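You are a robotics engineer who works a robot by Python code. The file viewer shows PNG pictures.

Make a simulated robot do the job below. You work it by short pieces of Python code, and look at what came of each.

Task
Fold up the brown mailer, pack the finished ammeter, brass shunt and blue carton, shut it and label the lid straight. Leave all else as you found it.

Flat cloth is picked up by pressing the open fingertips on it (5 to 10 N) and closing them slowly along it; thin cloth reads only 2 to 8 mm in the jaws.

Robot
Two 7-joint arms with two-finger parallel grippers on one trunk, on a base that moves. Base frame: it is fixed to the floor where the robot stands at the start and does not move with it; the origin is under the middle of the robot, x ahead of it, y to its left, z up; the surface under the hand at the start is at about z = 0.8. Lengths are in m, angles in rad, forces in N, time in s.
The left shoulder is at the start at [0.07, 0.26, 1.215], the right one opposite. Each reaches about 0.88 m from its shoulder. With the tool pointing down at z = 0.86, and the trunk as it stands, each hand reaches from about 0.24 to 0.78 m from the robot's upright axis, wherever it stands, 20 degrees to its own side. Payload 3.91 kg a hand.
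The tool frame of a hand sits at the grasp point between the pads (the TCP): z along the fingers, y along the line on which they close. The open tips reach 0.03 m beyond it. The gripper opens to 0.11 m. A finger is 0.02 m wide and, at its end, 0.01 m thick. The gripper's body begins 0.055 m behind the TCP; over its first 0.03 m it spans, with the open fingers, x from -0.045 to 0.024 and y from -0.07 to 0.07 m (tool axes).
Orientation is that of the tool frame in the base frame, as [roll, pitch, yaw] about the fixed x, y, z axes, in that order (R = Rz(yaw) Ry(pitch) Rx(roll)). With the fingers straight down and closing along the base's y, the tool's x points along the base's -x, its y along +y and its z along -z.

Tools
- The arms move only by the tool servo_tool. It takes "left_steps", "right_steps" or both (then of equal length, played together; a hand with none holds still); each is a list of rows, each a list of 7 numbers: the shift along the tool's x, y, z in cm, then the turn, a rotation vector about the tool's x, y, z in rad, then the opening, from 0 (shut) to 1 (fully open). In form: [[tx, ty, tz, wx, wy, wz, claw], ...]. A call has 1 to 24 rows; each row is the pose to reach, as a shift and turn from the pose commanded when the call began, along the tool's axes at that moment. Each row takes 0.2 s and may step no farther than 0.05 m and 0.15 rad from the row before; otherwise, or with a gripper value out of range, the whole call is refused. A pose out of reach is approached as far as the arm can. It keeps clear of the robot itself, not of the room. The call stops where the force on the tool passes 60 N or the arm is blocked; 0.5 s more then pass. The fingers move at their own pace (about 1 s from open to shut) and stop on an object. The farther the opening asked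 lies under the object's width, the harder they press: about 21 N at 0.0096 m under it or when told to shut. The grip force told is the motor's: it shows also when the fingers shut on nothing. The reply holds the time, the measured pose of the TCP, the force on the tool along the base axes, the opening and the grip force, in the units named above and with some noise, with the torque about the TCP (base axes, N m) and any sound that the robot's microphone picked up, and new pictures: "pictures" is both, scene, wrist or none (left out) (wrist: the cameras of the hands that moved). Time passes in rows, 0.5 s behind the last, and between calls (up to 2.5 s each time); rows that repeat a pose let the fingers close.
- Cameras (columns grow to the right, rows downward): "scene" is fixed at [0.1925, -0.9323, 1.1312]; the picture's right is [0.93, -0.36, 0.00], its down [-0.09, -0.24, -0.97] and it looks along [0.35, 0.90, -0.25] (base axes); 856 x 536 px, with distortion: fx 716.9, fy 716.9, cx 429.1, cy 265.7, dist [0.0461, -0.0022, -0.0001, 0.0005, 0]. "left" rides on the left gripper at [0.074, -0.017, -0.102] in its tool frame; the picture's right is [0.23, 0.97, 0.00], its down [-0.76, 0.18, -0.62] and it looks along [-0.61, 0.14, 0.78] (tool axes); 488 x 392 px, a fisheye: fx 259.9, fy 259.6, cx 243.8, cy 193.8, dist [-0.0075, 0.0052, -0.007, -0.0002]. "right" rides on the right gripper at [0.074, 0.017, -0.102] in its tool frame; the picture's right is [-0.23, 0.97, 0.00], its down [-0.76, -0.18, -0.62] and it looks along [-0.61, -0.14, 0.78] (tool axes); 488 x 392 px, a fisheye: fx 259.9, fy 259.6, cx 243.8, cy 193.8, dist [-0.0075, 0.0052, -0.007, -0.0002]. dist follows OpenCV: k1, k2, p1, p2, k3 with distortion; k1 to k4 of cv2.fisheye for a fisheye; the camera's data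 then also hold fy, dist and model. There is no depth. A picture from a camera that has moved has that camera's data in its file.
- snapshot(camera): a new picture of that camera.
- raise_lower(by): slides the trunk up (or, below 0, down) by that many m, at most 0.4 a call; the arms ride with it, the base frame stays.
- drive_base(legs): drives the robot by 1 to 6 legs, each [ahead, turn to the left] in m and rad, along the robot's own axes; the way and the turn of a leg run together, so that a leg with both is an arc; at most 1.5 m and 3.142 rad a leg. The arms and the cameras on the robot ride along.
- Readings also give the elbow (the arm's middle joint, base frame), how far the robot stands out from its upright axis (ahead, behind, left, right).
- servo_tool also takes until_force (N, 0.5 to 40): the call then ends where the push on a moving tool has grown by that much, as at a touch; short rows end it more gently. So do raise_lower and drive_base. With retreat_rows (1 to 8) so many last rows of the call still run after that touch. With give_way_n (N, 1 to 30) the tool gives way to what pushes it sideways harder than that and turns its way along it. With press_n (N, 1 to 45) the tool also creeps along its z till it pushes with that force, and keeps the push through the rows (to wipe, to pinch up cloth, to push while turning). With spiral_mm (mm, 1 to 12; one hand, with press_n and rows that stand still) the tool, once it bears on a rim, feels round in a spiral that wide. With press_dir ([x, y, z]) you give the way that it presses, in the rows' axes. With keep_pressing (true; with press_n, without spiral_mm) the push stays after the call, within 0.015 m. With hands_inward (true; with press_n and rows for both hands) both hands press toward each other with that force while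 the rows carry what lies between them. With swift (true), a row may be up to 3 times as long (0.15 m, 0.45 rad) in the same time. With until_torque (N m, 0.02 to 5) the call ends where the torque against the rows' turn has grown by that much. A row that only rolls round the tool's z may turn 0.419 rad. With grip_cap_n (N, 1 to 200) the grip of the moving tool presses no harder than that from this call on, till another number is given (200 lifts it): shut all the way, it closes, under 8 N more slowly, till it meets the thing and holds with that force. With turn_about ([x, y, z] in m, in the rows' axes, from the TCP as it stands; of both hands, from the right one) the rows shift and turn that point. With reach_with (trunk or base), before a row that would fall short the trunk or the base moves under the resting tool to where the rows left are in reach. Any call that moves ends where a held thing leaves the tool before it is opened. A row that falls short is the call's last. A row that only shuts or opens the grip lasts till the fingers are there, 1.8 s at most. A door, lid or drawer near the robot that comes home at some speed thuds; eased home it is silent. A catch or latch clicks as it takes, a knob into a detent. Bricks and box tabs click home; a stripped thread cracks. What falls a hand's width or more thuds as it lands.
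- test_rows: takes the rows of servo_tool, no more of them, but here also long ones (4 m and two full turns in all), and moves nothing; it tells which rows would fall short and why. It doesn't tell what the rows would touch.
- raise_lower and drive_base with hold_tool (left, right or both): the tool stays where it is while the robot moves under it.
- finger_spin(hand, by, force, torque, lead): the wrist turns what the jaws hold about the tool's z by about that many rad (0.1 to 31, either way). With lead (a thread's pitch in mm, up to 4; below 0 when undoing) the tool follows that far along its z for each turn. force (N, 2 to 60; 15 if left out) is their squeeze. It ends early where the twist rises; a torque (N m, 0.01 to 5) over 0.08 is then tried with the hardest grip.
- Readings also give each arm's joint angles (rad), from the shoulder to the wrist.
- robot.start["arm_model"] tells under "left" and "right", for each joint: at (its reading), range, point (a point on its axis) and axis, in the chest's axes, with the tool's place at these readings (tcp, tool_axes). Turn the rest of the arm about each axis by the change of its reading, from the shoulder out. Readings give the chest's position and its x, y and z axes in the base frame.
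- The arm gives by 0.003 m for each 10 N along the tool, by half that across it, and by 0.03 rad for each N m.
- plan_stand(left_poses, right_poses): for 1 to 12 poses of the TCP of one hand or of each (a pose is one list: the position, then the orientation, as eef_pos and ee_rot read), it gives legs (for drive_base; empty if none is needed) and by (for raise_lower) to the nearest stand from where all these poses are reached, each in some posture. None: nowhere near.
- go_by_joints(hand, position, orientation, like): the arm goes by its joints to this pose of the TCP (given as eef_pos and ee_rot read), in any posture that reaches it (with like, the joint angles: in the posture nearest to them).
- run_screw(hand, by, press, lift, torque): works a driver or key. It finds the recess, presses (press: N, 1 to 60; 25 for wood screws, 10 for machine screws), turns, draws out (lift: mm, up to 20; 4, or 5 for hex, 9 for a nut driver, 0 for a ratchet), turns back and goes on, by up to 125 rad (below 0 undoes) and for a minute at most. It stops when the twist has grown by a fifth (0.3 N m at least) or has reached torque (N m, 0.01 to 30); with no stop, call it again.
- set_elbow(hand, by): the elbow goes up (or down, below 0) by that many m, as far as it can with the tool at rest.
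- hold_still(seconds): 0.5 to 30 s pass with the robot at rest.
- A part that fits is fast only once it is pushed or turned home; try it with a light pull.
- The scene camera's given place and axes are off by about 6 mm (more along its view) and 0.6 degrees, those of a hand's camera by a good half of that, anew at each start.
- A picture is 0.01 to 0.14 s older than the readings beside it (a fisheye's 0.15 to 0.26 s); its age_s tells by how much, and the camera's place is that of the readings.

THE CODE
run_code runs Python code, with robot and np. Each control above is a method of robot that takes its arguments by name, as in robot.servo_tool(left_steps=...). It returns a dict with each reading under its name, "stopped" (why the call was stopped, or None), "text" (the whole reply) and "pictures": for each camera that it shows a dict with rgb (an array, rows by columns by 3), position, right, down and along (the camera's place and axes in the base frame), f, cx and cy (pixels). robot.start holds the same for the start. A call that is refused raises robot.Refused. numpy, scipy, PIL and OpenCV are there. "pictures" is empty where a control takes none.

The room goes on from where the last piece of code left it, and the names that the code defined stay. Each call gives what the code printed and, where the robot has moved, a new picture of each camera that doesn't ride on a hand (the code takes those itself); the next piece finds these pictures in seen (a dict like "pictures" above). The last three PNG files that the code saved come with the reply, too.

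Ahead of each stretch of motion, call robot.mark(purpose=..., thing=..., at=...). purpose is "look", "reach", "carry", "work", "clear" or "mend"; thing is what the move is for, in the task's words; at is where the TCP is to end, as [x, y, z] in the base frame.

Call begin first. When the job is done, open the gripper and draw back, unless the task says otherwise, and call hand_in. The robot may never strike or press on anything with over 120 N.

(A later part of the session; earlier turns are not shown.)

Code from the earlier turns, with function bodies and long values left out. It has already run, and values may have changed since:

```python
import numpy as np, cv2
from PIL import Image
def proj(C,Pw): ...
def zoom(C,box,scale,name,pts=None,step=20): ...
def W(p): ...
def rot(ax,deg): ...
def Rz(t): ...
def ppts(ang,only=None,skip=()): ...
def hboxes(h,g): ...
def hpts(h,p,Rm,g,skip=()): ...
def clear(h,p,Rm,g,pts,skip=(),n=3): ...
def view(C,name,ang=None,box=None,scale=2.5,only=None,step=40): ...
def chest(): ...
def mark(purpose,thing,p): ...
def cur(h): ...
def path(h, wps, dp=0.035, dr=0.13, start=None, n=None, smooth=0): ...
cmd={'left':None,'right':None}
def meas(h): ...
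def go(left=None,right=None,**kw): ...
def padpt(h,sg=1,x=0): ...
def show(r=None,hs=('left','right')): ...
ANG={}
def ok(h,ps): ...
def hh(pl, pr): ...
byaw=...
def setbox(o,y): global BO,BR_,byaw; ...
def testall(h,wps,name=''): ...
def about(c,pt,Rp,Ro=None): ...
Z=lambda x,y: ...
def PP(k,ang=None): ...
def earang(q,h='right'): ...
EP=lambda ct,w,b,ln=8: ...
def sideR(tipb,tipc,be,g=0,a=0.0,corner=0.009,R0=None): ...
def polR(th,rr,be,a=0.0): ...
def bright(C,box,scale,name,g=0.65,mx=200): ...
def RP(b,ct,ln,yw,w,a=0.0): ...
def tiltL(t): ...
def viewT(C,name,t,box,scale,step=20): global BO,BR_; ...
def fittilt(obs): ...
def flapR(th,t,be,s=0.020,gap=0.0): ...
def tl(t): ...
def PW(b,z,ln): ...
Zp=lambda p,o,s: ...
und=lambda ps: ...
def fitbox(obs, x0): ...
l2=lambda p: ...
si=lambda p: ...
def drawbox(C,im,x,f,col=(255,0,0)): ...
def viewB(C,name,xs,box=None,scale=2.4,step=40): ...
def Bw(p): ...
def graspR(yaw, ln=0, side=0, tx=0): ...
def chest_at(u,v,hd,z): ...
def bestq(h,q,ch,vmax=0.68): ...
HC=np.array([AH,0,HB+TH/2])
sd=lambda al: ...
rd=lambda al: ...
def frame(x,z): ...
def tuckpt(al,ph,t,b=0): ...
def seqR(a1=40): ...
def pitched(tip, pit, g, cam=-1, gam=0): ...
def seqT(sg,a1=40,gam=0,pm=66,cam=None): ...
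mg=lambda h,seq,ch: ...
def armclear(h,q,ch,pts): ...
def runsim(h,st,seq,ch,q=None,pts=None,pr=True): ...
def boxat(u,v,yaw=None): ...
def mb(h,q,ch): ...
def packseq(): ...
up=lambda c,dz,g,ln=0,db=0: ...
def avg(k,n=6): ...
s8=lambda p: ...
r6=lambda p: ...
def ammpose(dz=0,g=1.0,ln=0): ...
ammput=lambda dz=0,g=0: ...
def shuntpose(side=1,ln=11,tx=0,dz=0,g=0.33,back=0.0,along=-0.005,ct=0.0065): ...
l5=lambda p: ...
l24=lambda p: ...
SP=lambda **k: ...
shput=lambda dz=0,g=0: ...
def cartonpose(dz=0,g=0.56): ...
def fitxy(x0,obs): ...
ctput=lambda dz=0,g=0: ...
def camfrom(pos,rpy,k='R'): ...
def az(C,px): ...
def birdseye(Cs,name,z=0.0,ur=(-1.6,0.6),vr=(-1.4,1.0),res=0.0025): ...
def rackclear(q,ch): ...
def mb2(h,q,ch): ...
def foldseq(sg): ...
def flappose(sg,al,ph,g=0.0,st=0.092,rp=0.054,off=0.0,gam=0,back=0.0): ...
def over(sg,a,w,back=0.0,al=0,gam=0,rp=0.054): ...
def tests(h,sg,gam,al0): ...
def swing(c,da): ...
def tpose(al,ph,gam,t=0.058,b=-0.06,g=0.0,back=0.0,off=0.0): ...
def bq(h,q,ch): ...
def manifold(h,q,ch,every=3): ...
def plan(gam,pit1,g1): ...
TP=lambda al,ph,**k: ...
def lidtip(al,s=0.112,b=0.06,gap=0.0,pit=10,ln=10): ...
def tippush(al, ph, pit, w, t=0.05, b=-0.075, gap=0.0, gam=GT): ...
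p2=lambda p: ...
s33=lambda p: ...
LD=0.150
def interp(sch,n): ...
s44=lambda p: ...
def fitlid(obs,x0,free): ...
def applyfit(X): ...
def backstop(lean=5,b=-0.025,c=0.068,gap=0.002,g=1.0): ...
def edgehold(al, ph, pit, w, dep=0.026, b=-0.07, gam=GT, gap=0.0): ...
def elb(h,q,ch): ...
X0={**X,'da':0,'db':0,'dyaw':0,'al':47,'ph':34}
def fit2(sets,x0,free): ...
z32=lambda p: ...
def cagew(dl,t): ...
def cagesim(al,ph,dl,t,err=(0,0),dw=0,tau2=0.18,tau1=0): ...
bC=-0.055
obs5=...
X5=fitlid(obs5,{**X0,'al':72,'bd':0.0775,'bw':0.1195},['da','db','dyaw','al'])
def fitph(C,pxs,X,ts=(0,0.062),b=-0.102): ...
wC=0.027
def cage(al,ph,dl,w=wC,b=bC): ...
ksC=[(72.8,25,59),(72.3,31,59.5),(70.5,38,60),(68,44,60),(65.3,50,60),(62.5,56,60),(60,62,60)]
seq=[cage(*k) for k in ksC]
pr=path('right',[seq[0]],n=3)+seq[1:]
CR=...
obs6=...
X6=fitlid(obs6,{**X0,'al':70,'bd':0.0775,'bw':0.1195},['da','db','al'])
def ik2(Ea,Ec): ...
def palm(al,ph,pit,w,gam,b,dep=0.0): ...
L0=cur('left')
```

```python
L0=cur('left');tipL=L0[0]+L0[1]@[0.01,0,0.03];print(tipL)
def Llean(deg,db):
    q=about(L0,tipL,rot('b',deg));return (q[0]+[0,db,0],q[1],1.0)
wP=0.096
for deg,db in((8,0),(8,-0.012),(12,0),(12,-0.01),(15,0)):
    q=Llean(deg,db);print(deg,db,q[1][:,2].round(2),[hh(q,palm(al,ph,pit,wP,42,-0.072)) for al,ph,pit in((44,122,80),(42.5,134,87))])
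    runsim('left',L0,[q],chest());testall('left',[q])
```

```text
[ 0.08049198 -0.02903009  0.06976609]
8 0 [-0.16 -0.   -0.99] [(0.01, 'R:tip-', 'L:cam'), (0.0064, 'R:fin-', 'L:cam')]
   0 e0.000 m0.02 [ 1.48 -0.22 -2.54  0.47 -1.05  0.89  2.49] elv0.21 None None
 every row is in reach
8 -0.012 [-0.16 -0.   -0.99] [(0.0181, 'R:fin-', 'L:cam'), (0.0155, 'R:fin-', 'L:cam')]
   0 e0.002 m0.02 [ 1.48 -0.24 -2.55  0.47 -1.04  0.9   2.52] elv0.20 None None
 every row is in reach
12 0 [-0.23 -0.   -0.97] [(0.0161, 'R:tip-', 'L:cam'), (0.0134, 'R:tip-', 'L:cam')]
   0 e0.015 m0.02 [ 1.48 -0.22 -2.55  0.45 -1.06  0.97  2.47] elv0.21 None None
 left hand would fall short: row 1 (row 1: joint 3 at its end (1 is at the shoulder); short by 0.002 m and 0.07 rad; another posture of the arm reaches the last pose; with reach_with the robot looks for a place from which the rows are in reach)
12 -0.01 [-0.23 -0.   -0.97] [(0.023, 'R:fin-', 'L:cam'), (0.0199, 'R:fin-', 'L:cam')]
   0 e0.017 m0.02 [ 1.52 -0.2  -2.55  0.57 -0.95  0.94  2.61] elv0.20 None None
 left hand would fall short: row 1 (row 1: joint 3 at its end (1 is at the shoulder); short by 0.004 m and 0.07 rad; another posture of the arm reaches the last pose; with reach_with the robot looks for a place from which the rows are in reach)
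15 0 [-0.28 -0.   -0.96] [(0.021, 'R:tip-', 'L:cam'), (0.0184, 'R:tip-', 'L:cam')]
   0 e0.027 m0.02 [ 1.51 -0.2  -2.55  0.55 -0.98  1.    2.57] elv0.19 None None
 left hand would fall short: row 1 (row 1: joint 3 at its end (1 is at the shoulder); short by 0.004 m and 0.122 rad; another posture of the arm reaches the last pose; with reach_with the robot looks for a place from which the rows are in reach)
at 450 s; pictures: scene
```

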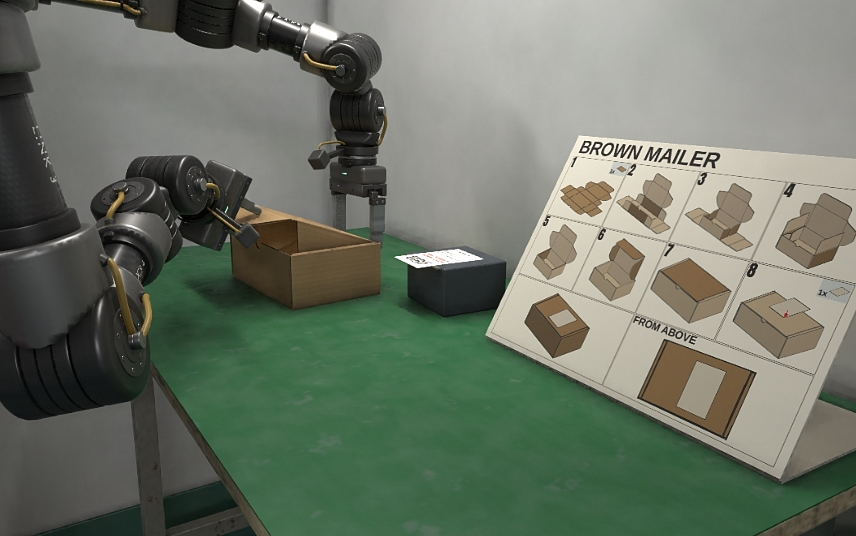

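```python
ANG.update(lid=70.2,tuck=22)
qL=Llean(4.5,-0.026);qL=(qL[0]+[0.0005,0,0],qL[1],0.085/0.11)
runsim('left',L0,[qL],chest());testall('left',[qL])
GP=41;bPm=-0.071
c=cur('right');Rm=c[1];e0=tuckpt(70.2,22,0.075,0)
for x in(-0.01,0,0.01,0.024):
    bb=(x-((e0-c[0])@Rm[:,0]))/Rm[1,0];print('edge in tool',(Rm.T@(e0+[0,bb,0]-c[0])).round(4),round(bb,4))
print(e0)
ksP=[]
for Ea,Ec,pit in((-0.1355,0.132,75),(-0.131,0.131,77),(-0.123,0.130,78),(-0.112,0.129,78),(-0.10,0.128,78),(-0.088,0.127,78),(-0.076,0.1265,78),(-0.064,0.126,78),(-0.053,0.1255,78),(-0.043,0.125,79),(-0.035,0.1245,82),(-0.028,0.124,86),(-0.023,0.1235,88.5)):
    al,ph=ik2(Ea,Ec);ksP.append((al,ph,pit));s=palm(al,ph,pit,wP,GP,bPm);P_=ppts({**ANG,'lid':al,'tuck':ph})
    print(round(al,1),round(ph,1),round(al+ph-pit),clear('right',*s,{k:v for k,v in P_.items() if k!='tuck'},n=3),clear('right',*s,{'t':P_['tuck']},skip=('body','fin+'),n=1),hh(qL,s))
q1=palm(70.2,22,68,0.06,39.5,-0.083,dep=0.018);q2=palm(70.2,22,73,wP,GP,bPm,dep=0.006)
pr=path('right',[q1,q2],dp=0.014,dr=0.08)
for s in pr: print(s[0].round(3),round(s[2]*.11,3),clear('right',*s,ppts(ANG),n=3))
```

```text
0 e0.000 m0.15 [ 1.46 -0.25 -2.37  0.41 -1.17  0.71  2.4 ] elv0.21 None None
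 every row is in reach
edge in tool [-0.01    0.0121 -0.0043] -0.0598
edge in tool [-0.      0.0121 -0.0121] -0.0725
edge in tool [ 0.01    0.0121 -0.0199] -0.0852
edge in tool [ 0.024   0.0121 -0.0308] -0.1029
[-0.13887683  0.          0.1324316 ]
67.3 30.6 23 [(0.0244, 'tip+', 'front'), (0.0329, 'tip+', 'lid'), (0.0383, 'fin+', 'front')] [(0.0068, 'tip+', 't')] (0.0796, 'R:tip-', 'L:cam')
64.5 39.4 27 [(0.0238, 'tip+', 'front'), (0.0341, 'fin+', 'front'), (0.0363, 'tip+', 'lid')] [(0.0078, 'tip+', 't')] (0.0787, 'R:tip-', 'L:cam')
60.6 51.4 34 [(0.0239, 'tip+', 'front'), (0.0281, 'fin+', 'front'), (0.0425, 'tip+', 'lid')] [(0.0096, 'tip+', 't')] (0.0739, 'R:tip-', 'L:cam')
56.4 64.6 43 [(0.0221, 'fin+', 'front'), (0.0251, 'tip+', 'front'), (0.0422, 'tip-', 'lid')] [(0.0119, 'tip+', 't')] (0.0663, 'R:tip-', 'L:cam')
52.6 76.7 51 [(0.0206, 'fin+', 'front'), (0.0266, 'tip+', 'front'), (0.0347, 'body', 'front')] [(0.0131, 'tip+', 't')] (0.0586, 'R:tip-', 'L:cam')
49.5 87.5 59 [(0.0222, 'fin+', 'front'), (0.0255, 'body', 'front'), (0.0282, 'tip+', 'front')] [(0.0143, 'tip+', 't')] (0.0501, 'R:fin-', 'L:cam')
46.8 97.4 66 [(0.02, 'body', 'front'), (0.0242, 'fin+', 'front'), (0.0247, 'fin-', 'lid')] [(0.0154, 'tip+', 't')] (0.0411, 'R:fin-', 'L:cam')
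44.4 106.7 73 [(0.0202, 'body', 'front'), (0.0215, 'fin-', 'lid'), (0.0215, 'tip-', 'lid')] [(0.0157, 'tip+', 't')] (0.0335, 'R:fin-', 'L:cam')
42.6 115.0 80 [(0.0139, 'body', 'lid'), (0.0195, 'fin-', 'lid'), (0.0199, 'tip-', 'lid')] [(0.0161, 'tip+', 't')] (0.0264, 'R:fin-', 'L:cam')
41.4 122.3 85 [(0.0073, 'body', 'lid'), (0.0181, 'body', 'dR'), (0.0186, 'fin-', 'lid')] [(0.0162, 'tip+', 't')] (0.0211, 'R:fin-', 'L:cam')
40.8 128.3 87 [(0.0045, 'body', 'lid'), (0.0129, 'body', 'dR'), (0.0184, 'fin-', 'lid')] [(0.0162, 'tip+', 't')] (0.0194, 'R:fin-', 'L:cam')
40.5 133.5 88 [(0.0033, 'body', 'lid'), (0.0083, 'body', 'dR'), (0.015, 'flange', 'dR')] [(0.0161, 'tip+', 't')] (0.0195, 'R:fin-', 'L:cam')
40.6 137.4 89 [(0.0016, 'body', 'lid'), (0.005, 'body', 'dR'), (0.0106, 'tip+', 'lid')] [(0.0161, 'tip+', 't')] (0.019, 'R:fin-', 'L:cam')
[-0.122 -0.056  0.145] 0.04 [(0.0002, 'fin+', 'tuck'), (0.0017, 'tip+', 'tuck'), (0.0144, 'tip-', 'tuck')]
[-0.119 -0.047  0.151] 0.053 [(0.0001, 'fin+', 'tuck'), (0.0027, 'tip+', 'tuck'), (0.0191, 'body', 'tuck')]
[-0.115 -0.038  0.158] 0.067 [(-0.0001, 'fin+', 'tuck'), (0.0031, 'tip+', 'tuck'), (0.0135, 'body', 'tuck')]
[-0.111 -0.03   0.165] 0.081 [(-0.0001, 'fin+', 'tuck'), (0.0034, 'tip+', 'tuck'), (0.0091, 'body', 'tuck')]
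[-0.106 -0.022  0.172] 0.096 [(-0.0, 'fin+', 'tuck'), (0.0049, 'tip+', 'tuck'), (0.005, 'body', 'tuck')]
at 450 s; pictures: scene
```

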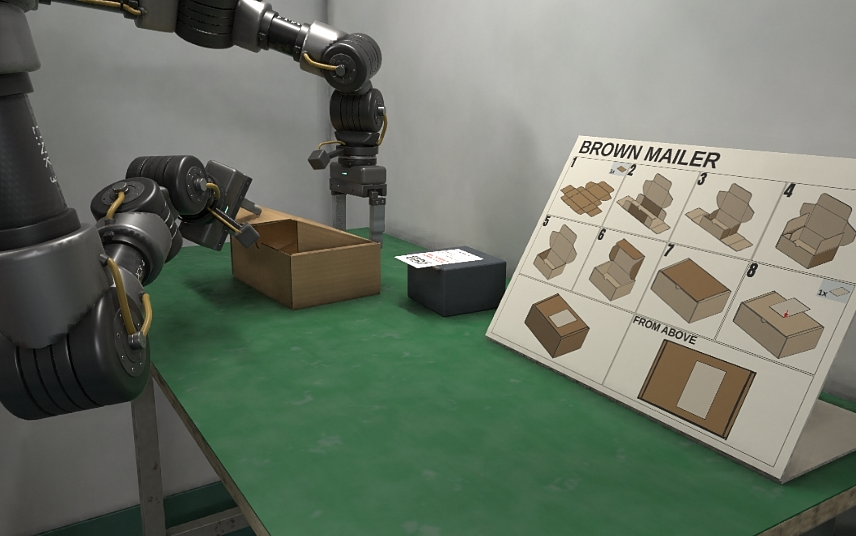

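```python
GP=38;bPm=-0.068
q1=palm(70.2,22,68,0.06,38,-0.082,dep=0.018);q2=palm(70.2,22,73,wP,GP,bPm,dep=0.006)
seqM=[palm(al,ph,pit,wP,GP,bPm) for al,ph,pit in ksP]
pr=path('right',[q1,q2],dp=0.014,dr=0.08)
pl=path('left',[qL],n=len(pr)-1)
mark('work','tuck flap of the mailer lid',seqM[4][0])
if ok('right',pr+seqM) and ok('left',pl):
    r=go(left=pl,right=pr);show(r)
    if not r['stopped']:
        r=go(right=seqM[:5]+[seqM[4]]*2,until_force=25);show(r)
    ANG.update(lid=round(ksP[4][0],1),tuck=round(ksP[4][1],1))
    CS=avg('S',4);CL=avg('L',4);CR=avg('R',4)
    view(CS,'s.png',ANG,(200,130,410,310),5,only=['lid','tuck','oR','front','dR'],step=20)
    view(bright(CR,0,0,0),'r.png',ANG,None,2.2,only=['lid','tuck','oR','front','dR'],step=20)
    view(CL,'l.png',ANG,None,2.2,only=['lid','tuck','back'])
```

```text
> stops so far: 2, the hardest at 108 N
l p [ 0.0931 -0.0551  0.0986] z [-0.101 -0.002 -0.995] x [-0.99 -0.01  0.1 ] F [ 0.   0.2 -0.6] M [-0.01  0.01  0.01] w 0.0848 g 0.0 
   q [ 1.46 -0.24 -2.33  0.42 -1.2   0.67  2.38] el [0.34 0.17 1.22]
r p [-0.1051 -0.02    0.1715] z [ 0.754  0.616 -0.229] x [ 0.59 -0.79 -0.18] F [-1.3 -0.3  0.4] M [0.   0.02 0.  ] w 0.0958 g 0.1 
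   q [ 0.16  0.03 -1.07  1.97  0.43 -0.7  -1.43] el [ 0.09 -0.24  0.91]
t 451.9 chest z 1.2805
  > stops so far: 2, the hardest at 108 N
l p [ 0.0939 -0.0543  0.0995] z [-0.096 -0.003 -0.995] x [-1.   -0.02  0.1 ] F [ 4.  -0.2  0.1] M [-0.01 -0.12  0.02] w 0.0848 g 0.2 
   q [ 1.46 -0.24 -2.32  0.42 -1.19  0.66  2.38] el [0.34 0.17 1.22]
r p [-0.0663 -0.0165  0.169 ] z [ 0.772  0.614 -0.165] x [ 0.6  -0.79 -0.13] F [-4.5 -0.7  2.3] M [-0.11  0.01 -0.22] w 0.0958 g 0.0 
   q [ 0.23  0.03 -1.04  1.85  0.37 -0.59 -1.37] el [ 0.12 -0.24  0.92]
t 454.1 chest z 1.2805
at 454 s; pictures: scene, s.png, r.png, l.png
```

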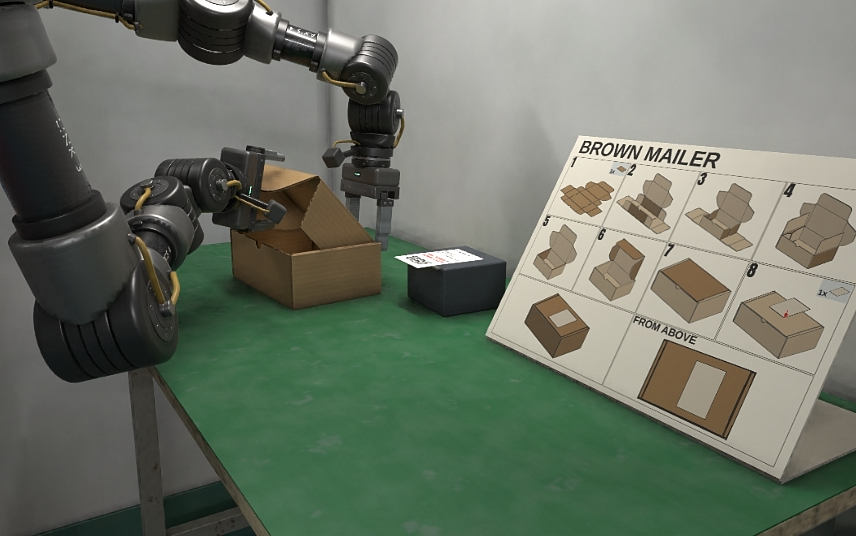

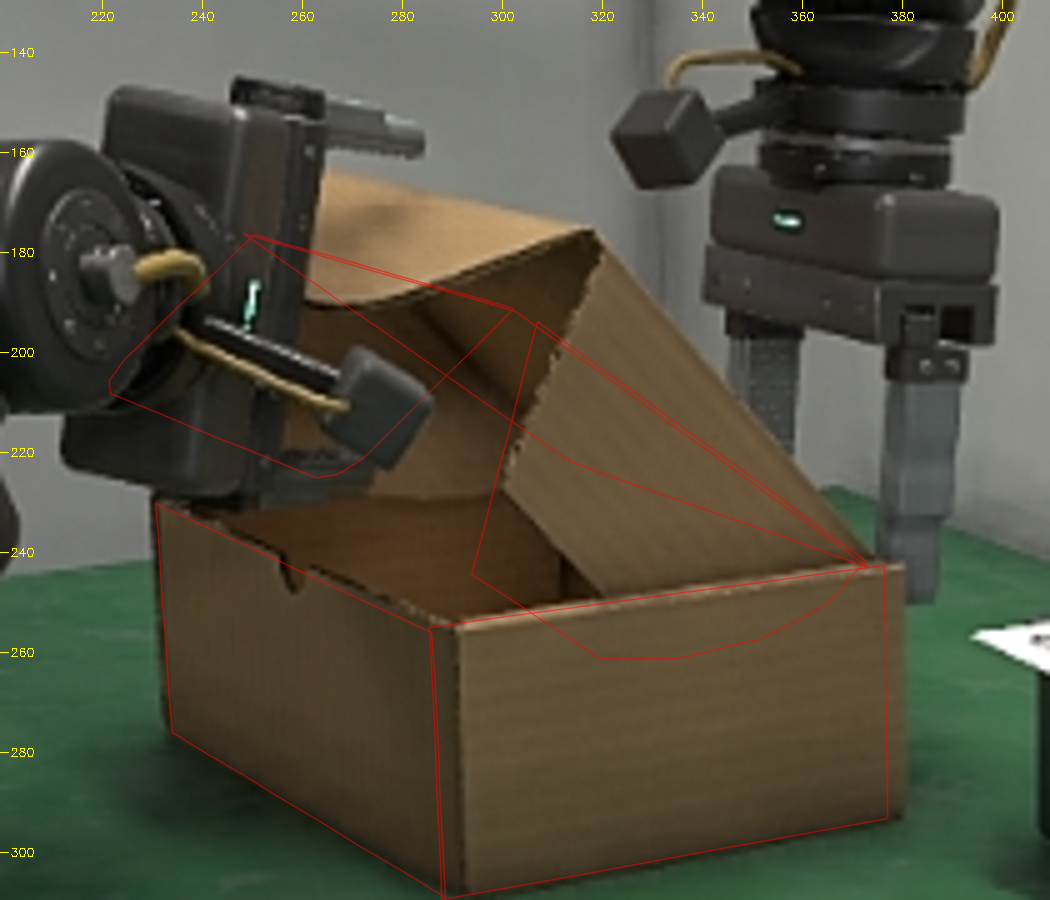

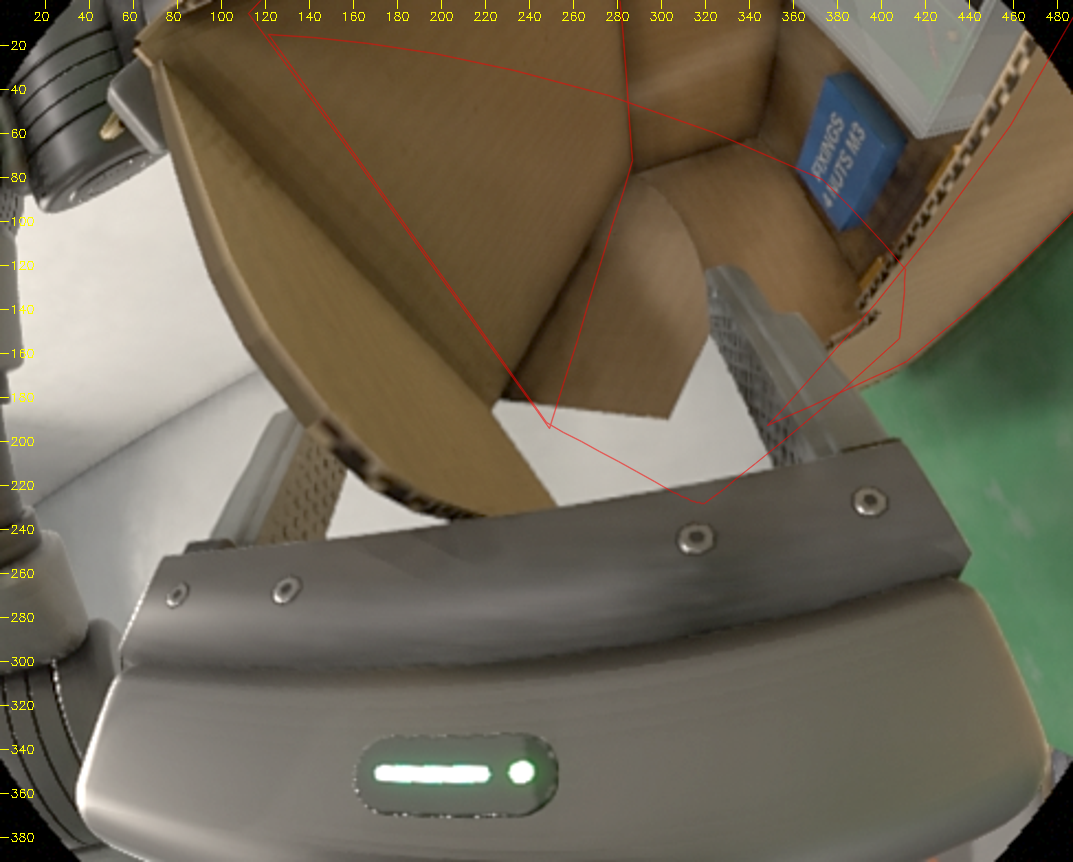

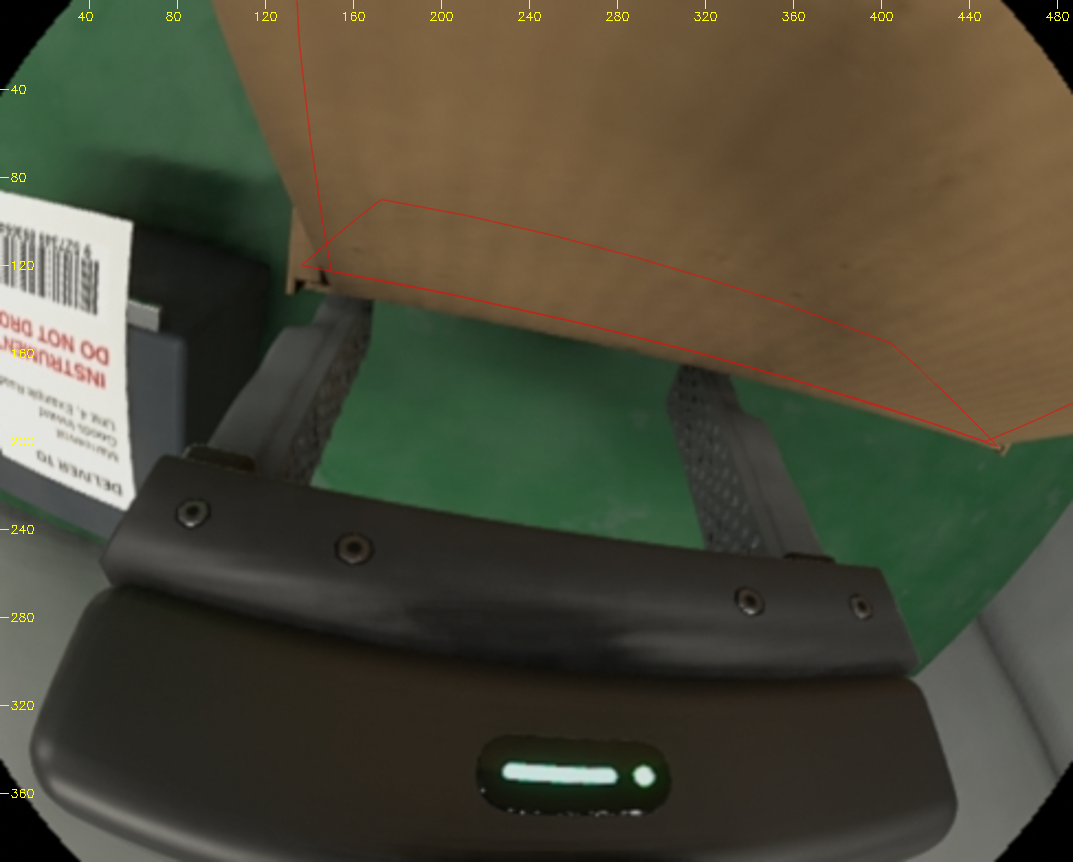

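```python
z22=lambda p:Zp(p,(0,0),2.2);s5=lambda p:Zp(p,(200,130),5)
obs7=[(CR,('lid',None,0,-1),z22((137,45))),(CR,('box',0.97,0.913,0.083),z22((630,172))),(CR,('lid',None,0,1),z22((494,404))),
(CS,('lid',None,0,-1),s5((591,230))),(CS,('box',-1,-1,0.086),s5((458,626))),(CS,('box',1,-1,0.086),s5((904,565))),(CS,('box',-1,1,0.086),s5((152,492))),
(CL,('box',1,-1,0.086),z22((287,292))),(CL,('box',1,1,0.086),z22((1003,455)))]
X7=fitlid(obs7,{**X0,'al':39,'bd':0.0775,'bw':0.1195},['da','db','dyaw','al'])
print(fitph(CR,[z22(q) for q in[(185,195),(215,280),(250,345)]],X7),fitph(CS,[s5(q) for q in[(520,256),(450,282)]],X7))
c=meas('right');im=zoom(CS,(200,130,330,250),8,'s.png',step=20).copy()
for y in(0.055,0.06,0.07):
    for z in(-0.055,-0.109):
        for sg in(1,-1):
            p=proj(CS,W(c[0]+c[1]@[0.024,sg*y,z])[None])[0];cv2.circle(im,(int((p[0]+.5-200)*8),int((p[1]+.5-130)*8)),4,(255,0,0) if y==0.07 else (0,255,0) if y==0.06 else (0,128,255),-1)
for sg in(1,-1):
    p=proj(CS,W(padpt('right',sg,0.01))[None])[0];cv2.circle(im,(int((p[0]+.5-200)*8),int((p[1]+.5-130)*8)),4,(255,255,0),-1)
Image.fromarray(im).save('s.png')
```

```text
{'da': 0.003, 'db': 0.0028, 'dyaw': 0.7603, 'al': 41.4813, 'ph': 34.0, 'LD': 0.15, 'lw': 0.107, 'hc': 0.0845, 'bw': 0.1195, 'bd': 0.0775} [ 0.3 -3.   1.  -2.9 -2.3  1.  -2.  -0.2 -2.3 -0.5 -1.5 -0.9 -0.8 -0.2
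  1.9 -0.9  1.7  1.5]
[(15.5, np.float64(62.0)), (20.0, np.float64(61.0)), (22.7, np.float64(63.0))] [(1.2, np.float64(67.0)), (1.3, np.float64(68.0)), (1.5, np.float64(69.0))]
at 454 s; pictures: s.png
```

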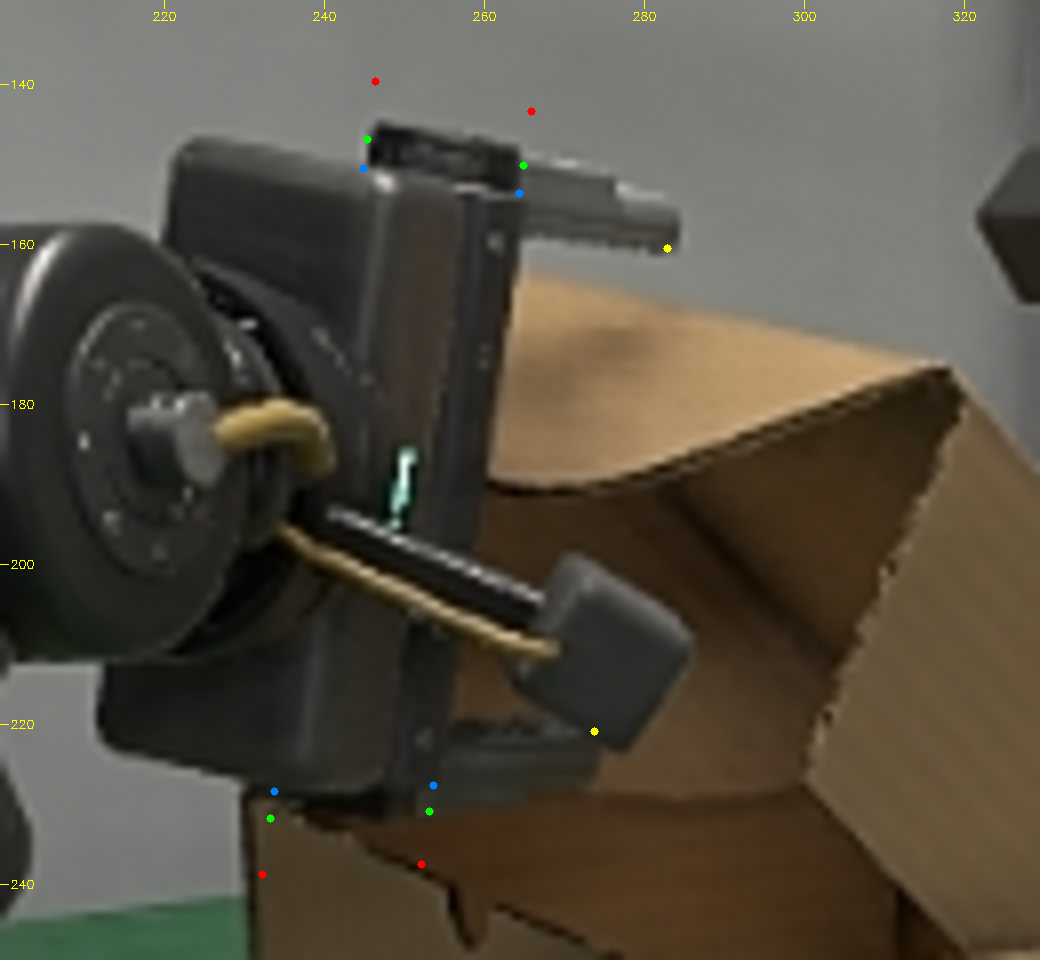

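```python
setbox(W(np.array([0.0025,0.0015,0])),byaw+np.radians(0.4));cmd['left']=cmd['right']=None
ANG.update(lid=41.4,tuck=65)
_hb=hboxes
def hboxes(h,g):
    bx=_hb(h,g);w=0.055*g;bx['body']=((0,0,-.082),(.024,.057,.027));bx['blk']=((0,0,-.078),(.014,w+.016,.024));return bx
def capped(al,ph,pit,w,gam=38,b=-0.068,gap=0.0):
    Rm=pitched(np.zeros(3),pit,0,-1,gam)[1];g=np.radians(gam);reach=0.085*np.cos(g)-0.014*np.sin(g)
    e=tuckpt(al,ph,0.075,b);n=-rd(al+ph);F=np.array([tuckpt(al,ph,t,b)+0.0015*n for t in np.linspace(0,0.075,76)])-e
    fw=F@-sd(pit);up=F@-rd(pit);back=max(0.0015*abs(n@sd(pit)),-fw.min());hgt=up[fw+back<=reach].max()+gap
    hgt=min(hgt,w-0.0005)
    return (e-Rm@[0.024,-w/2+hgt,-0.055+back/np.cos(g)],Rm,w/0.11),hgt
wP=0.08;c=cur('right');s,hg=capped(41.4,65,78,0.096,gap=0.012);print(s[0]-c[0],hg)
ksQ=[(41.4,65.5,73,0.088,0.004),(41.6,67,67,wP,0),(42,73,64,wP,0),(42,81,64,wP,0),(42,90,65,wP,0),(42,98,67,wP,0),(42,106,70,wP,0),(41.8,114,74,wP,0),(41.5,121,78,wP,0),(41.2,127,82,wP,0),(41,132,85.5,wP,0),(41,136,88,wP,0)]
seqQ=[];Lc=cur('left')
for al,ph,pit,w,gp in ksQ:
    s,hg=capped(al,ph,pit,w,gap=gp);seqQ.append(s);P_=ppts({**ANG,'lid':al,'tuck':ph})
    print(al,ph,round(al+ph-pit),round(hg,3),s[0].round(3),clear('right',*s,{k:v for k,v in P_.items() if k not in('tuck','lid')},n=2),clear('right',*s,{'l':P_['lid']},skip=('body','fin-','tip-','blk'),n=1),hh(Lc,s))
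print(ok('right',seqQ))
```

```text
[ 0.00148952  0.00169061 -0.00213226] 0.0447106706579381
41.4 65.5 34 0.044 [-0.067 -0.016  0.167] [(0.0232, 'fin+', 'front'), (0.0281, 'tip+', 'front')] [(0.0741, 'tip+', 'l')] (0.0556, 'R:fin-', 'L:cam')
41.6 67 42 0.051 [-0.064 -0.016  0.172] [(0.0331, 'fin+', 'front'), (0.0357, 'tip+', 'front')] [(0.0695, 'tip+', 'l')] (0.0497, 'R:fin-', 'L:cam')
42 73 51 0.059 [-0.058 -0.016  0.17 ] [(0.0315, 'fin+', 'front'), (0.0347, 'tip+', 'front')] [(0.0674, 'cam', 'l')] (0.0436, 'R:fin-', 'L:cam')
42 81 59 0.065 [-0.051 -0.016  0.166] [(0.0289, 'fin+', 'front'), (0.0345, 'tip+', 'front')] [(0.0623, 'cam', 'l')] (0.0389, 'R:fin-', 'L:cam')
42 90 67 0.07 [-0.042 -0.016  0.161] [(0.0283, 'fin+', 'front'), (0.0343, 'tip+', 'front')] [(0.057, 'cam', 'l')] (0.0338, 'R:fin-', 'L:cam')
42 98 73 0.072 [-0.034 -0.016  0.158] [(0.028, 'fin+', 'front'), (0.0317, 'body', 'front')] [(0.0527, 'aux', 'l')] (0.0296, 'R:fin-', 'L:cam')
42 106 78 0.074 [-0.026 -0.016  0.155] [(0.0267, 'body', 'front'), (0.0274, 'fin+', 'front')] [(0.0466, 'aux', 'l')] (0.0262, 'R:fin-', 'L:cam')
41.8 114 82 0.074 [-0.018 -0.016  0.154] [(0.0219, 'cam', 'dR'), (0.0256, 'body', 'front')] [(0.0417, 'tip+', 'l')] (0.0236, 'R:fin-', 'L:cam')
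41.5 121 84 0.075 [-0.011 -0.016  0.154] [(0.0195, 'cam', 'dR'), (0.0231, 'body', 'dR')] [(0.0335, 'tip+', 'l')] (0.0215, 'R:fin-', 'L:cam')
41.2 127 86 0.075 [-0.005 -0.016  0.155] [(0.0182, 'body', 'dR'), (0.0189, 'flange', 'dR')] [(0.0253, 'tip+', 'l')] (0.0205, 'R:fin-', 'L:cam')
41 132 88 0.075 [-0.001 -0.016  0.156] [(0.0125, 'flange', 'dR'), (0.0141, 'body', 'dR')] [(0.0183, 'tip+', 'l')] (0.0197, 'R:fin-', 'L:cam')
41 136 89 0.075 [ 0.003 -0.016  0.157] [(0.0079, 'flange', 'dR'), (0.0108, 'body', 'dR')] [(0.0126, 'tip+', 'l')] (0.0187, 'R:fin-', 'L:cam')
True
at 454 s; pictures: scene
```

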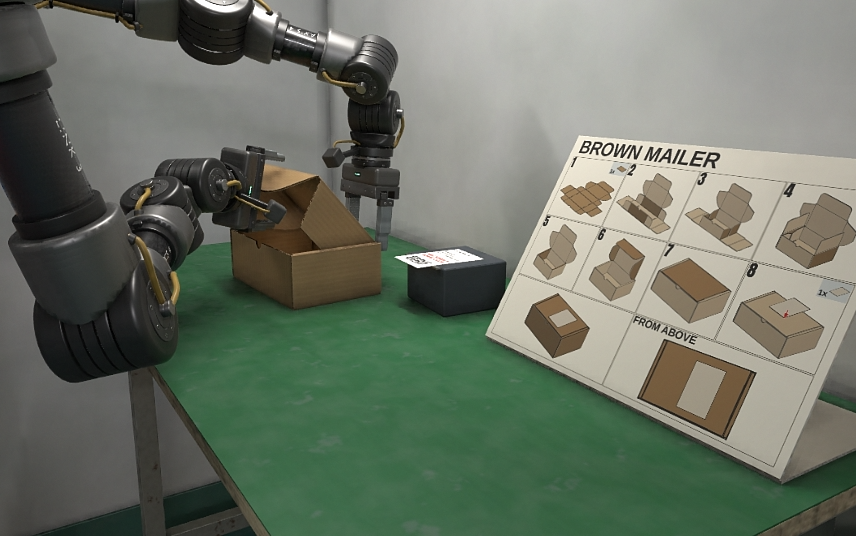

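```python
wP=0.084
ksQ=[(41.4,65.5,73,0.089,0.004),(41.6,67,67,wP,0),(42,73,64,wP,0),(42,81,64,wP,0),(42,90,65,wP,0),(42,98,67,wP,0),(42,106,70,wP,0),(41.8,114,74,wP,0),(41.5,121,78,wP,0),(41.2,127,82,wP,0),(41,133,86,wP,0),(41,138,89.5,wP,0)]
seqQ=[capped(al,ph,pit,w,gap=gp)[0] for al,ph,pit,w,gp in ksQ]
mark('work','tuck flap of the mailer lid',seqQ[-1][0])
if ok('right',seqQ):
    r=go(right=seqQ+[seqQ[-1]]*2,until_force=18);show(r)
    ANG.update(lid=41,tuck=138)
    CS=avg('S',4);CL=avg('L',4);CR=avg('R',4)
    view(CS,'s.png',ANG,(200,130,410,310),5,only=['lid','tuck','oR','front','dR'],step=20)
    view(bright(CR,0,0,0),'r.png',ANG,None,2.2,only=['lid','tuck','oR','front','dR'],step=20)
```

```text
> stops so far: 2, the hardest at 108 N
  > stopped in row 4 (right hand): the force on the tool changed by as much as was asked; the commanded pose now lies on the row's line, as far along as the tool got
l p [ 0.0955 -0.056   0.0998] z [-0.078  0.002 -0.997] x [-1.   -0.01  0.08] F [ 4.8  1.  -0.3] M [-0.   -0.16  0.01] w 0.0848 g 0.1 
   q [ 1.46 -0.24 -2.31  0.41 -1.19  0.65  2.38] el [0.34 0.17 1.22]
r p [-0.061  -0.0156  0.177 ] z [ 0.723  0.619 -0.307] x [ 0.56 -0.79 -0.25] F [-3.8 -0.3  3.4] M [-0.07 -0.04 -0.18] w 0.0842 g 0.4 
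   q [ 0.28  0.01 -0.97  1.89  0.22 -0.83 -1.16] el [ 0.14 -0.23  0.92]
t 455.7 chest z 1.2804
at 456 s; pictures: scene, s.png, r.png
```

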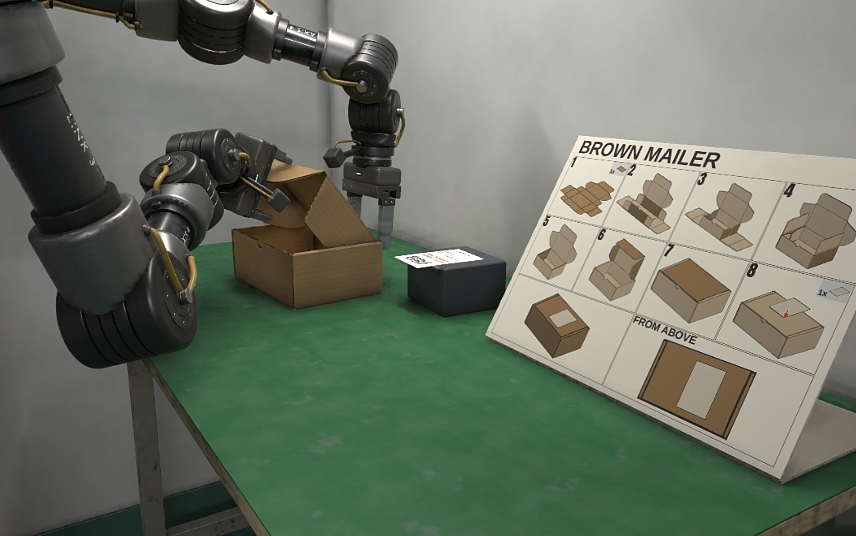

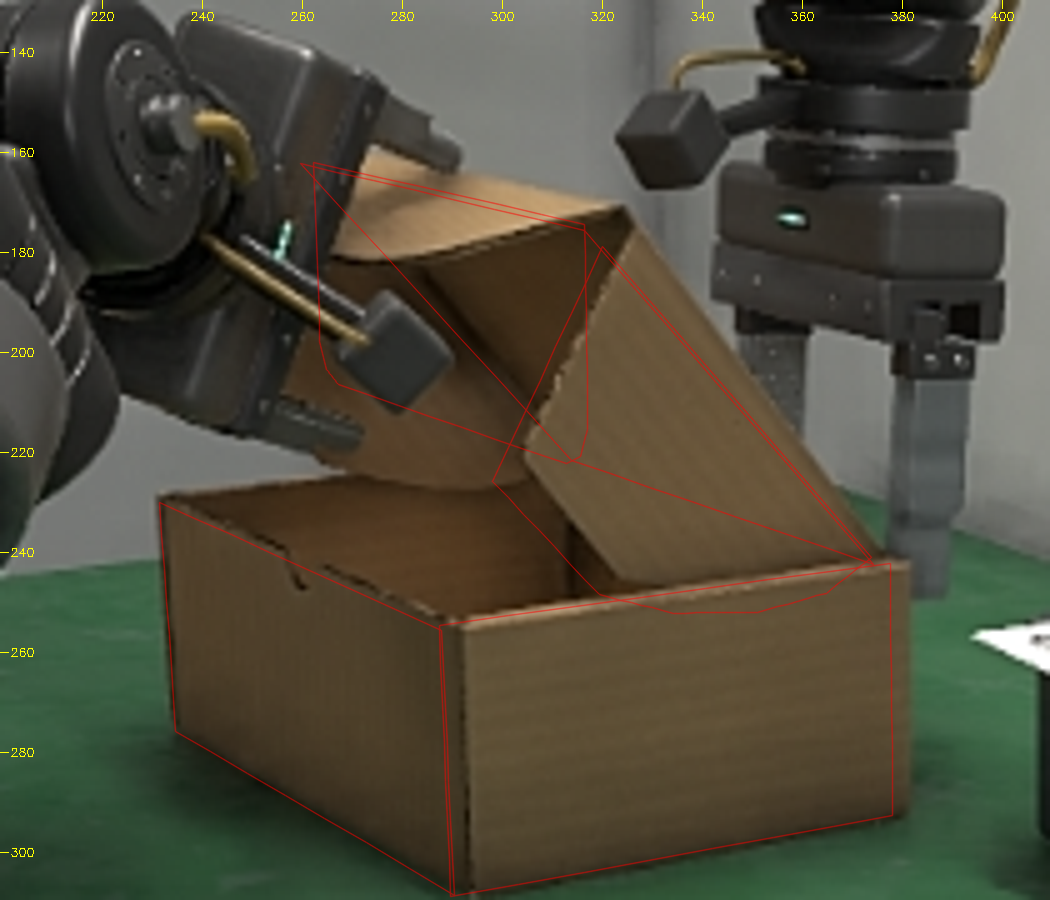

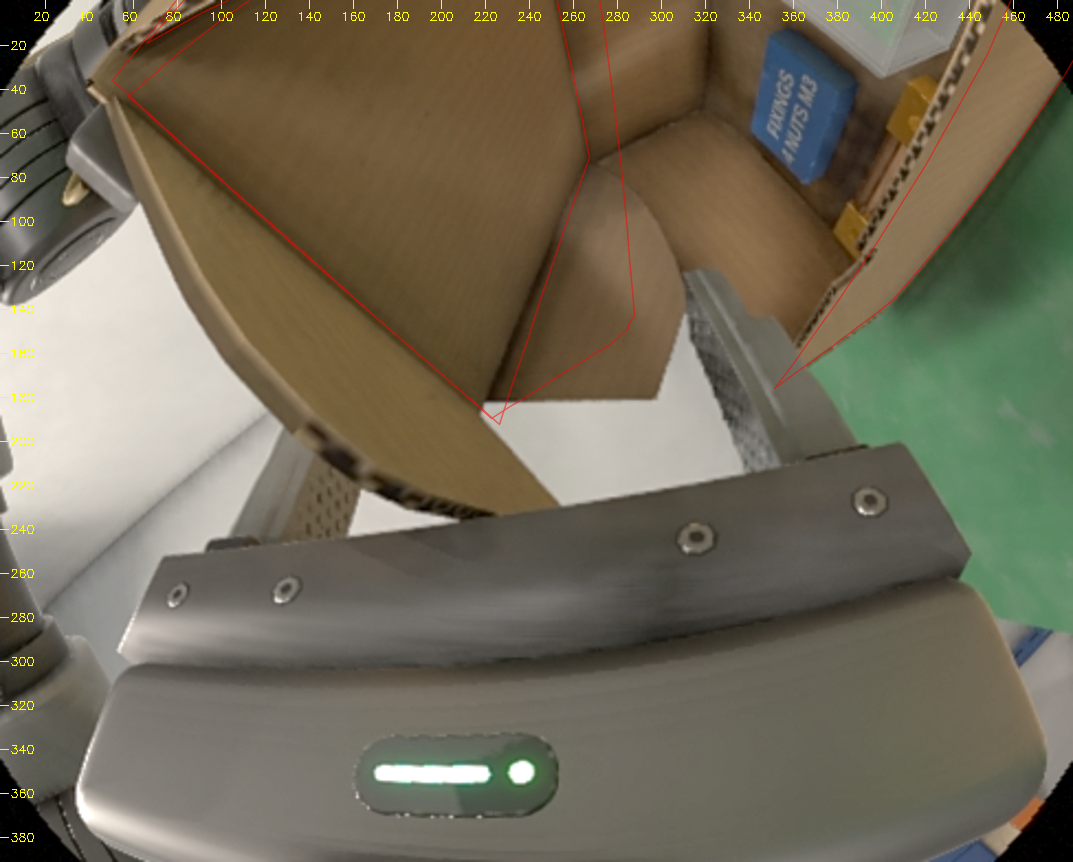

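```python
obs8=[(CR,('lid',None,0,-1),z22((90,86))),(CR,('box',0.97,0.913,0.083),z22((590,160))),(CR,('lid',None,0,1),z22((483,404))),
(CS,('lid',None,0,-1),s5((622,207))),(CS,('box',-1,-1,0.086),s5((460,625))),(CS,('box',1,-1,0.086),s5((909,563))),(CS,('box',-1,1,0.086),s5((158,496)))]
X8=fitlid(obs8,{**X0,'al':39,'bd':0.0775,'bw':0.1195},['da','db','dyaw','al'])
X8s=fitlid(obs8[3:],{**X0,'al':39,'bd':0.0775,'bw':0.1195},['da','db','dyaw','al'])
print(fitph(CR,[z22(q) for q in[(160,230),(200,315),(250,380)]],X8),fitph(CS,[s5(q) for q in[(540,227),(460,249)]],X8s))
c=cur('right');print(c[0],padpt('right',-1,0.01))
for X_ in(X8,X8s): print(tuckpt(X_['al'],65,0)+[X_['da']-0.001,0,0])
```

```text
{'da': 0.005, 'db': 0.0021, 'dyaw': 0.3252, 'al': 37.6852, 'ph': 34.0, 'LD': 0.15, 'lw': 0.107, 'hc': 0.0845, 'bw': 0.1195, 'bd': 0.0775} [ 0.6 -0.9 -1.7 -1.  -3.   4.1 -1.2 -0.5 -0.1 -0.8 -0.3 -0.9  0.4 -1.3]
{'da': 0.0018, 'db': -0.0047, 'dyaw': 0.4896, 'al': 37.2766, 'ph': 34.0, 'LD': 0.15, 'lw': 0.107, 'hc': 0.0845, 'bw': 0.1195, 'bd': 0.0775} [-0.4 -0.4  0.1  0.3  0.3  0.1 -0.1 -0.5]
[(25.0, np.float64(61.0)), (28.8, np.float64(62.0)), (32.2, np.float64(60.0))] [(0.6, np.float64(64.0)), (0.7, np.float64(65.0)), (1.4, np.float64(66.0))]
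[-0.06099226 -0.01555643  0.17699904] [-0.0167 -0.0053  0.2044]
[-0.01046331  0.          0.20320728]
[-0.01281368  0.          0.20385818]
at 456 s; pictures: none, as the robot has not moved
```

```python
setbox(W(np.array([0.003,0.0,0])),byaw+np.radians(0.4));cmd['left']=cmd['right']=None
ANG.update(lid=37.5,tuck=64)
K=tuckpt(37.5,64,0)-[0.001,0,0];c=cur('right');Lc=cur('left');print(K,rot('b',10)@sd(100),sd(90))
for d in(10,20,26,30,33,36,39):
    s=about(c,K,rot('b',-d));P_=ppts({**ANG,'tuck':64+d})
    print(d,s[1][:,2].round(2),clear('right',*s,{k:v for k,v in P_.items() if k not in('tuck','lid')},n=4),round(hpts('right',*s)[:,2].min(),3),hh(Lc,s))
seq=[about(c,K,rot('b',-d)) for d in np.linspace(0,32,8)[1:]]
runsim('right',c,[seq[-1]],chest(),pts=ppts(ANG,only=['front','oR']));print(ok('right',seq))
```

```text
[-0.01511421  0.          0.203503  ] [-1.00000000e+00  0.00000000e+00 -5.59063796e-18] [-1.000000e+00  0.000000e+00  6.123234e-17]
10 [ 0.77  0.61 -0.18] [(0.0281, 'fin+', 'front'), (0.0342, 'tip+', 'front'), (0.041, 'body', 'front'), (0.0443, 'blk', 'front')] 0.111 (0.0515, 'R:fin-', 'L:cam')
20 [ 0.79  0.61 -0.04] [(0.0201, 'fin+', 'front'), (0.0221, 'body', 'front'), (0.0236, 'blk', 'front'), (0.0303, 'tip+', 'front')] 0.103 (0.0531, 'R:tip-', 'L:cam')
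26 [0.79 0.61 0.04] [(0.0135, 'blk', 'front'), (0.0135, 'fin+', 'front'), (0.0143, 'body', 'front'), (0.0327, 'cam', 'oR')] 0.096 (0.0532, 'R:tip-', 'L:cam')
30 [0.78 0.61 0.1 ] [(0.0083, 'blk', 'front'), (0.0085, 'fin+', 'front'), (0.0091, 'body', 'front'), (0.0282, 'cam', 'oR')] 0.087 (0.0531, 'R:tip-', 'L:cam')
33 [0.78 0.61 0.14] [(0.0041, 'blk', 'front'), (0.0044, 'fin+', 'front'), (0.0049, 'body', 'front'), (0.0244, 'body', 'iR')] 0.075 (0.0531, 'R:tip-', 'L:cam')
36 [0.77 0.61 0.18] [(-0.0004, 'blk', 'front'), (0.0004, 'body', 'front'), (0.0012, 'fin+', 'front'), (0.0205, 'body', 'iR')] 0.063 (0.053, 'R:tip-', 'L:cam')
39 [0.76 0.61 0.22] [(-0.0051, 'blk', 'front'), (-0.0043, 'body', 'front'), (0.0059, 'fin+', 'front'), (0.0167, 'body', 'iR')] 0.052 (0.0529, 'R:tip-', 'L:cam')
   0 e0.000 m0.43 [ 0.28  0.05 -1.09  1.59  0.41 -0.08 -1.44] elv-0.24 (0.041, 'wr2') (0.0056, 'blk', 'front')
True
at 456 s; pictures: scene
```

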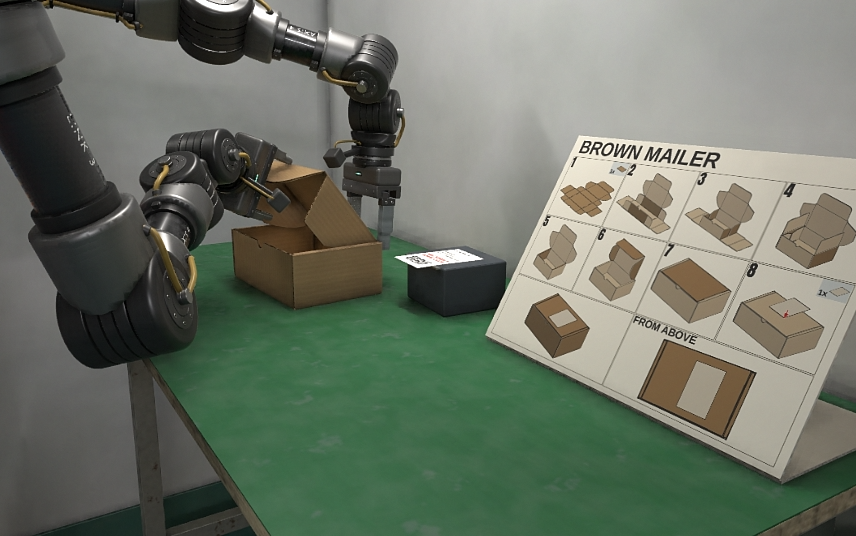

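```python
seq=[about(c,K,rot('b',-d)) for d in np.linspace(0,31.5,9)[1:]]
mark('work','tuck flap of the mailer lid',seq[-1][0])
if ok('right',seq):
    r=go(right=seq+[seq[-1]]*2,until_force=12);show(r)
    ANG.update(tuck=95)
    CS=avg('S',4);CL=avg('L',4);CR=avg('R',4)
    view(CS,'s.png',ANG,(200,130,410,310),5,only=['lid','tuck','oR','front','dR'],step=20)
    view(bright(CR,0,0,0),'r.png',ANG,None,2.2,only=['lid','tuck','oR','front','dR'],step=20)
```

```text
> stops so far: 2, the hardest at 108 N
l p [ 0.0921 -0.0565  0.0997] z [-0.079  0.002 -0.997] x [-1.   -0.    0.08] F [ 4.5 -0.  -0.7] M [ 0.01 -0.09  0.  ] w 0.0848 g 0.1 
   q [ 1.46 -0.24 -2.31  0.41 -1.19  0.65  2.38] el [0.34 0.17 1.22]
r p [-0.0437 -0.0137  0.1534] z [0.784 0.61  0.112] x [ 0.61 -0.79  0.07] F [-2.8 -0.4  2.9] M [ 0.03 -0.05 -0.16] w 0.0841 g 1.2 
   q [ 0.28  0.04 -1.09  1.6   0.41 -0.1  -1.44] el [ 0.13 -0.24  0.92]
t 457.9 chest z 1.2805
at 458 s; pictures: scene, s.png, r.png
```

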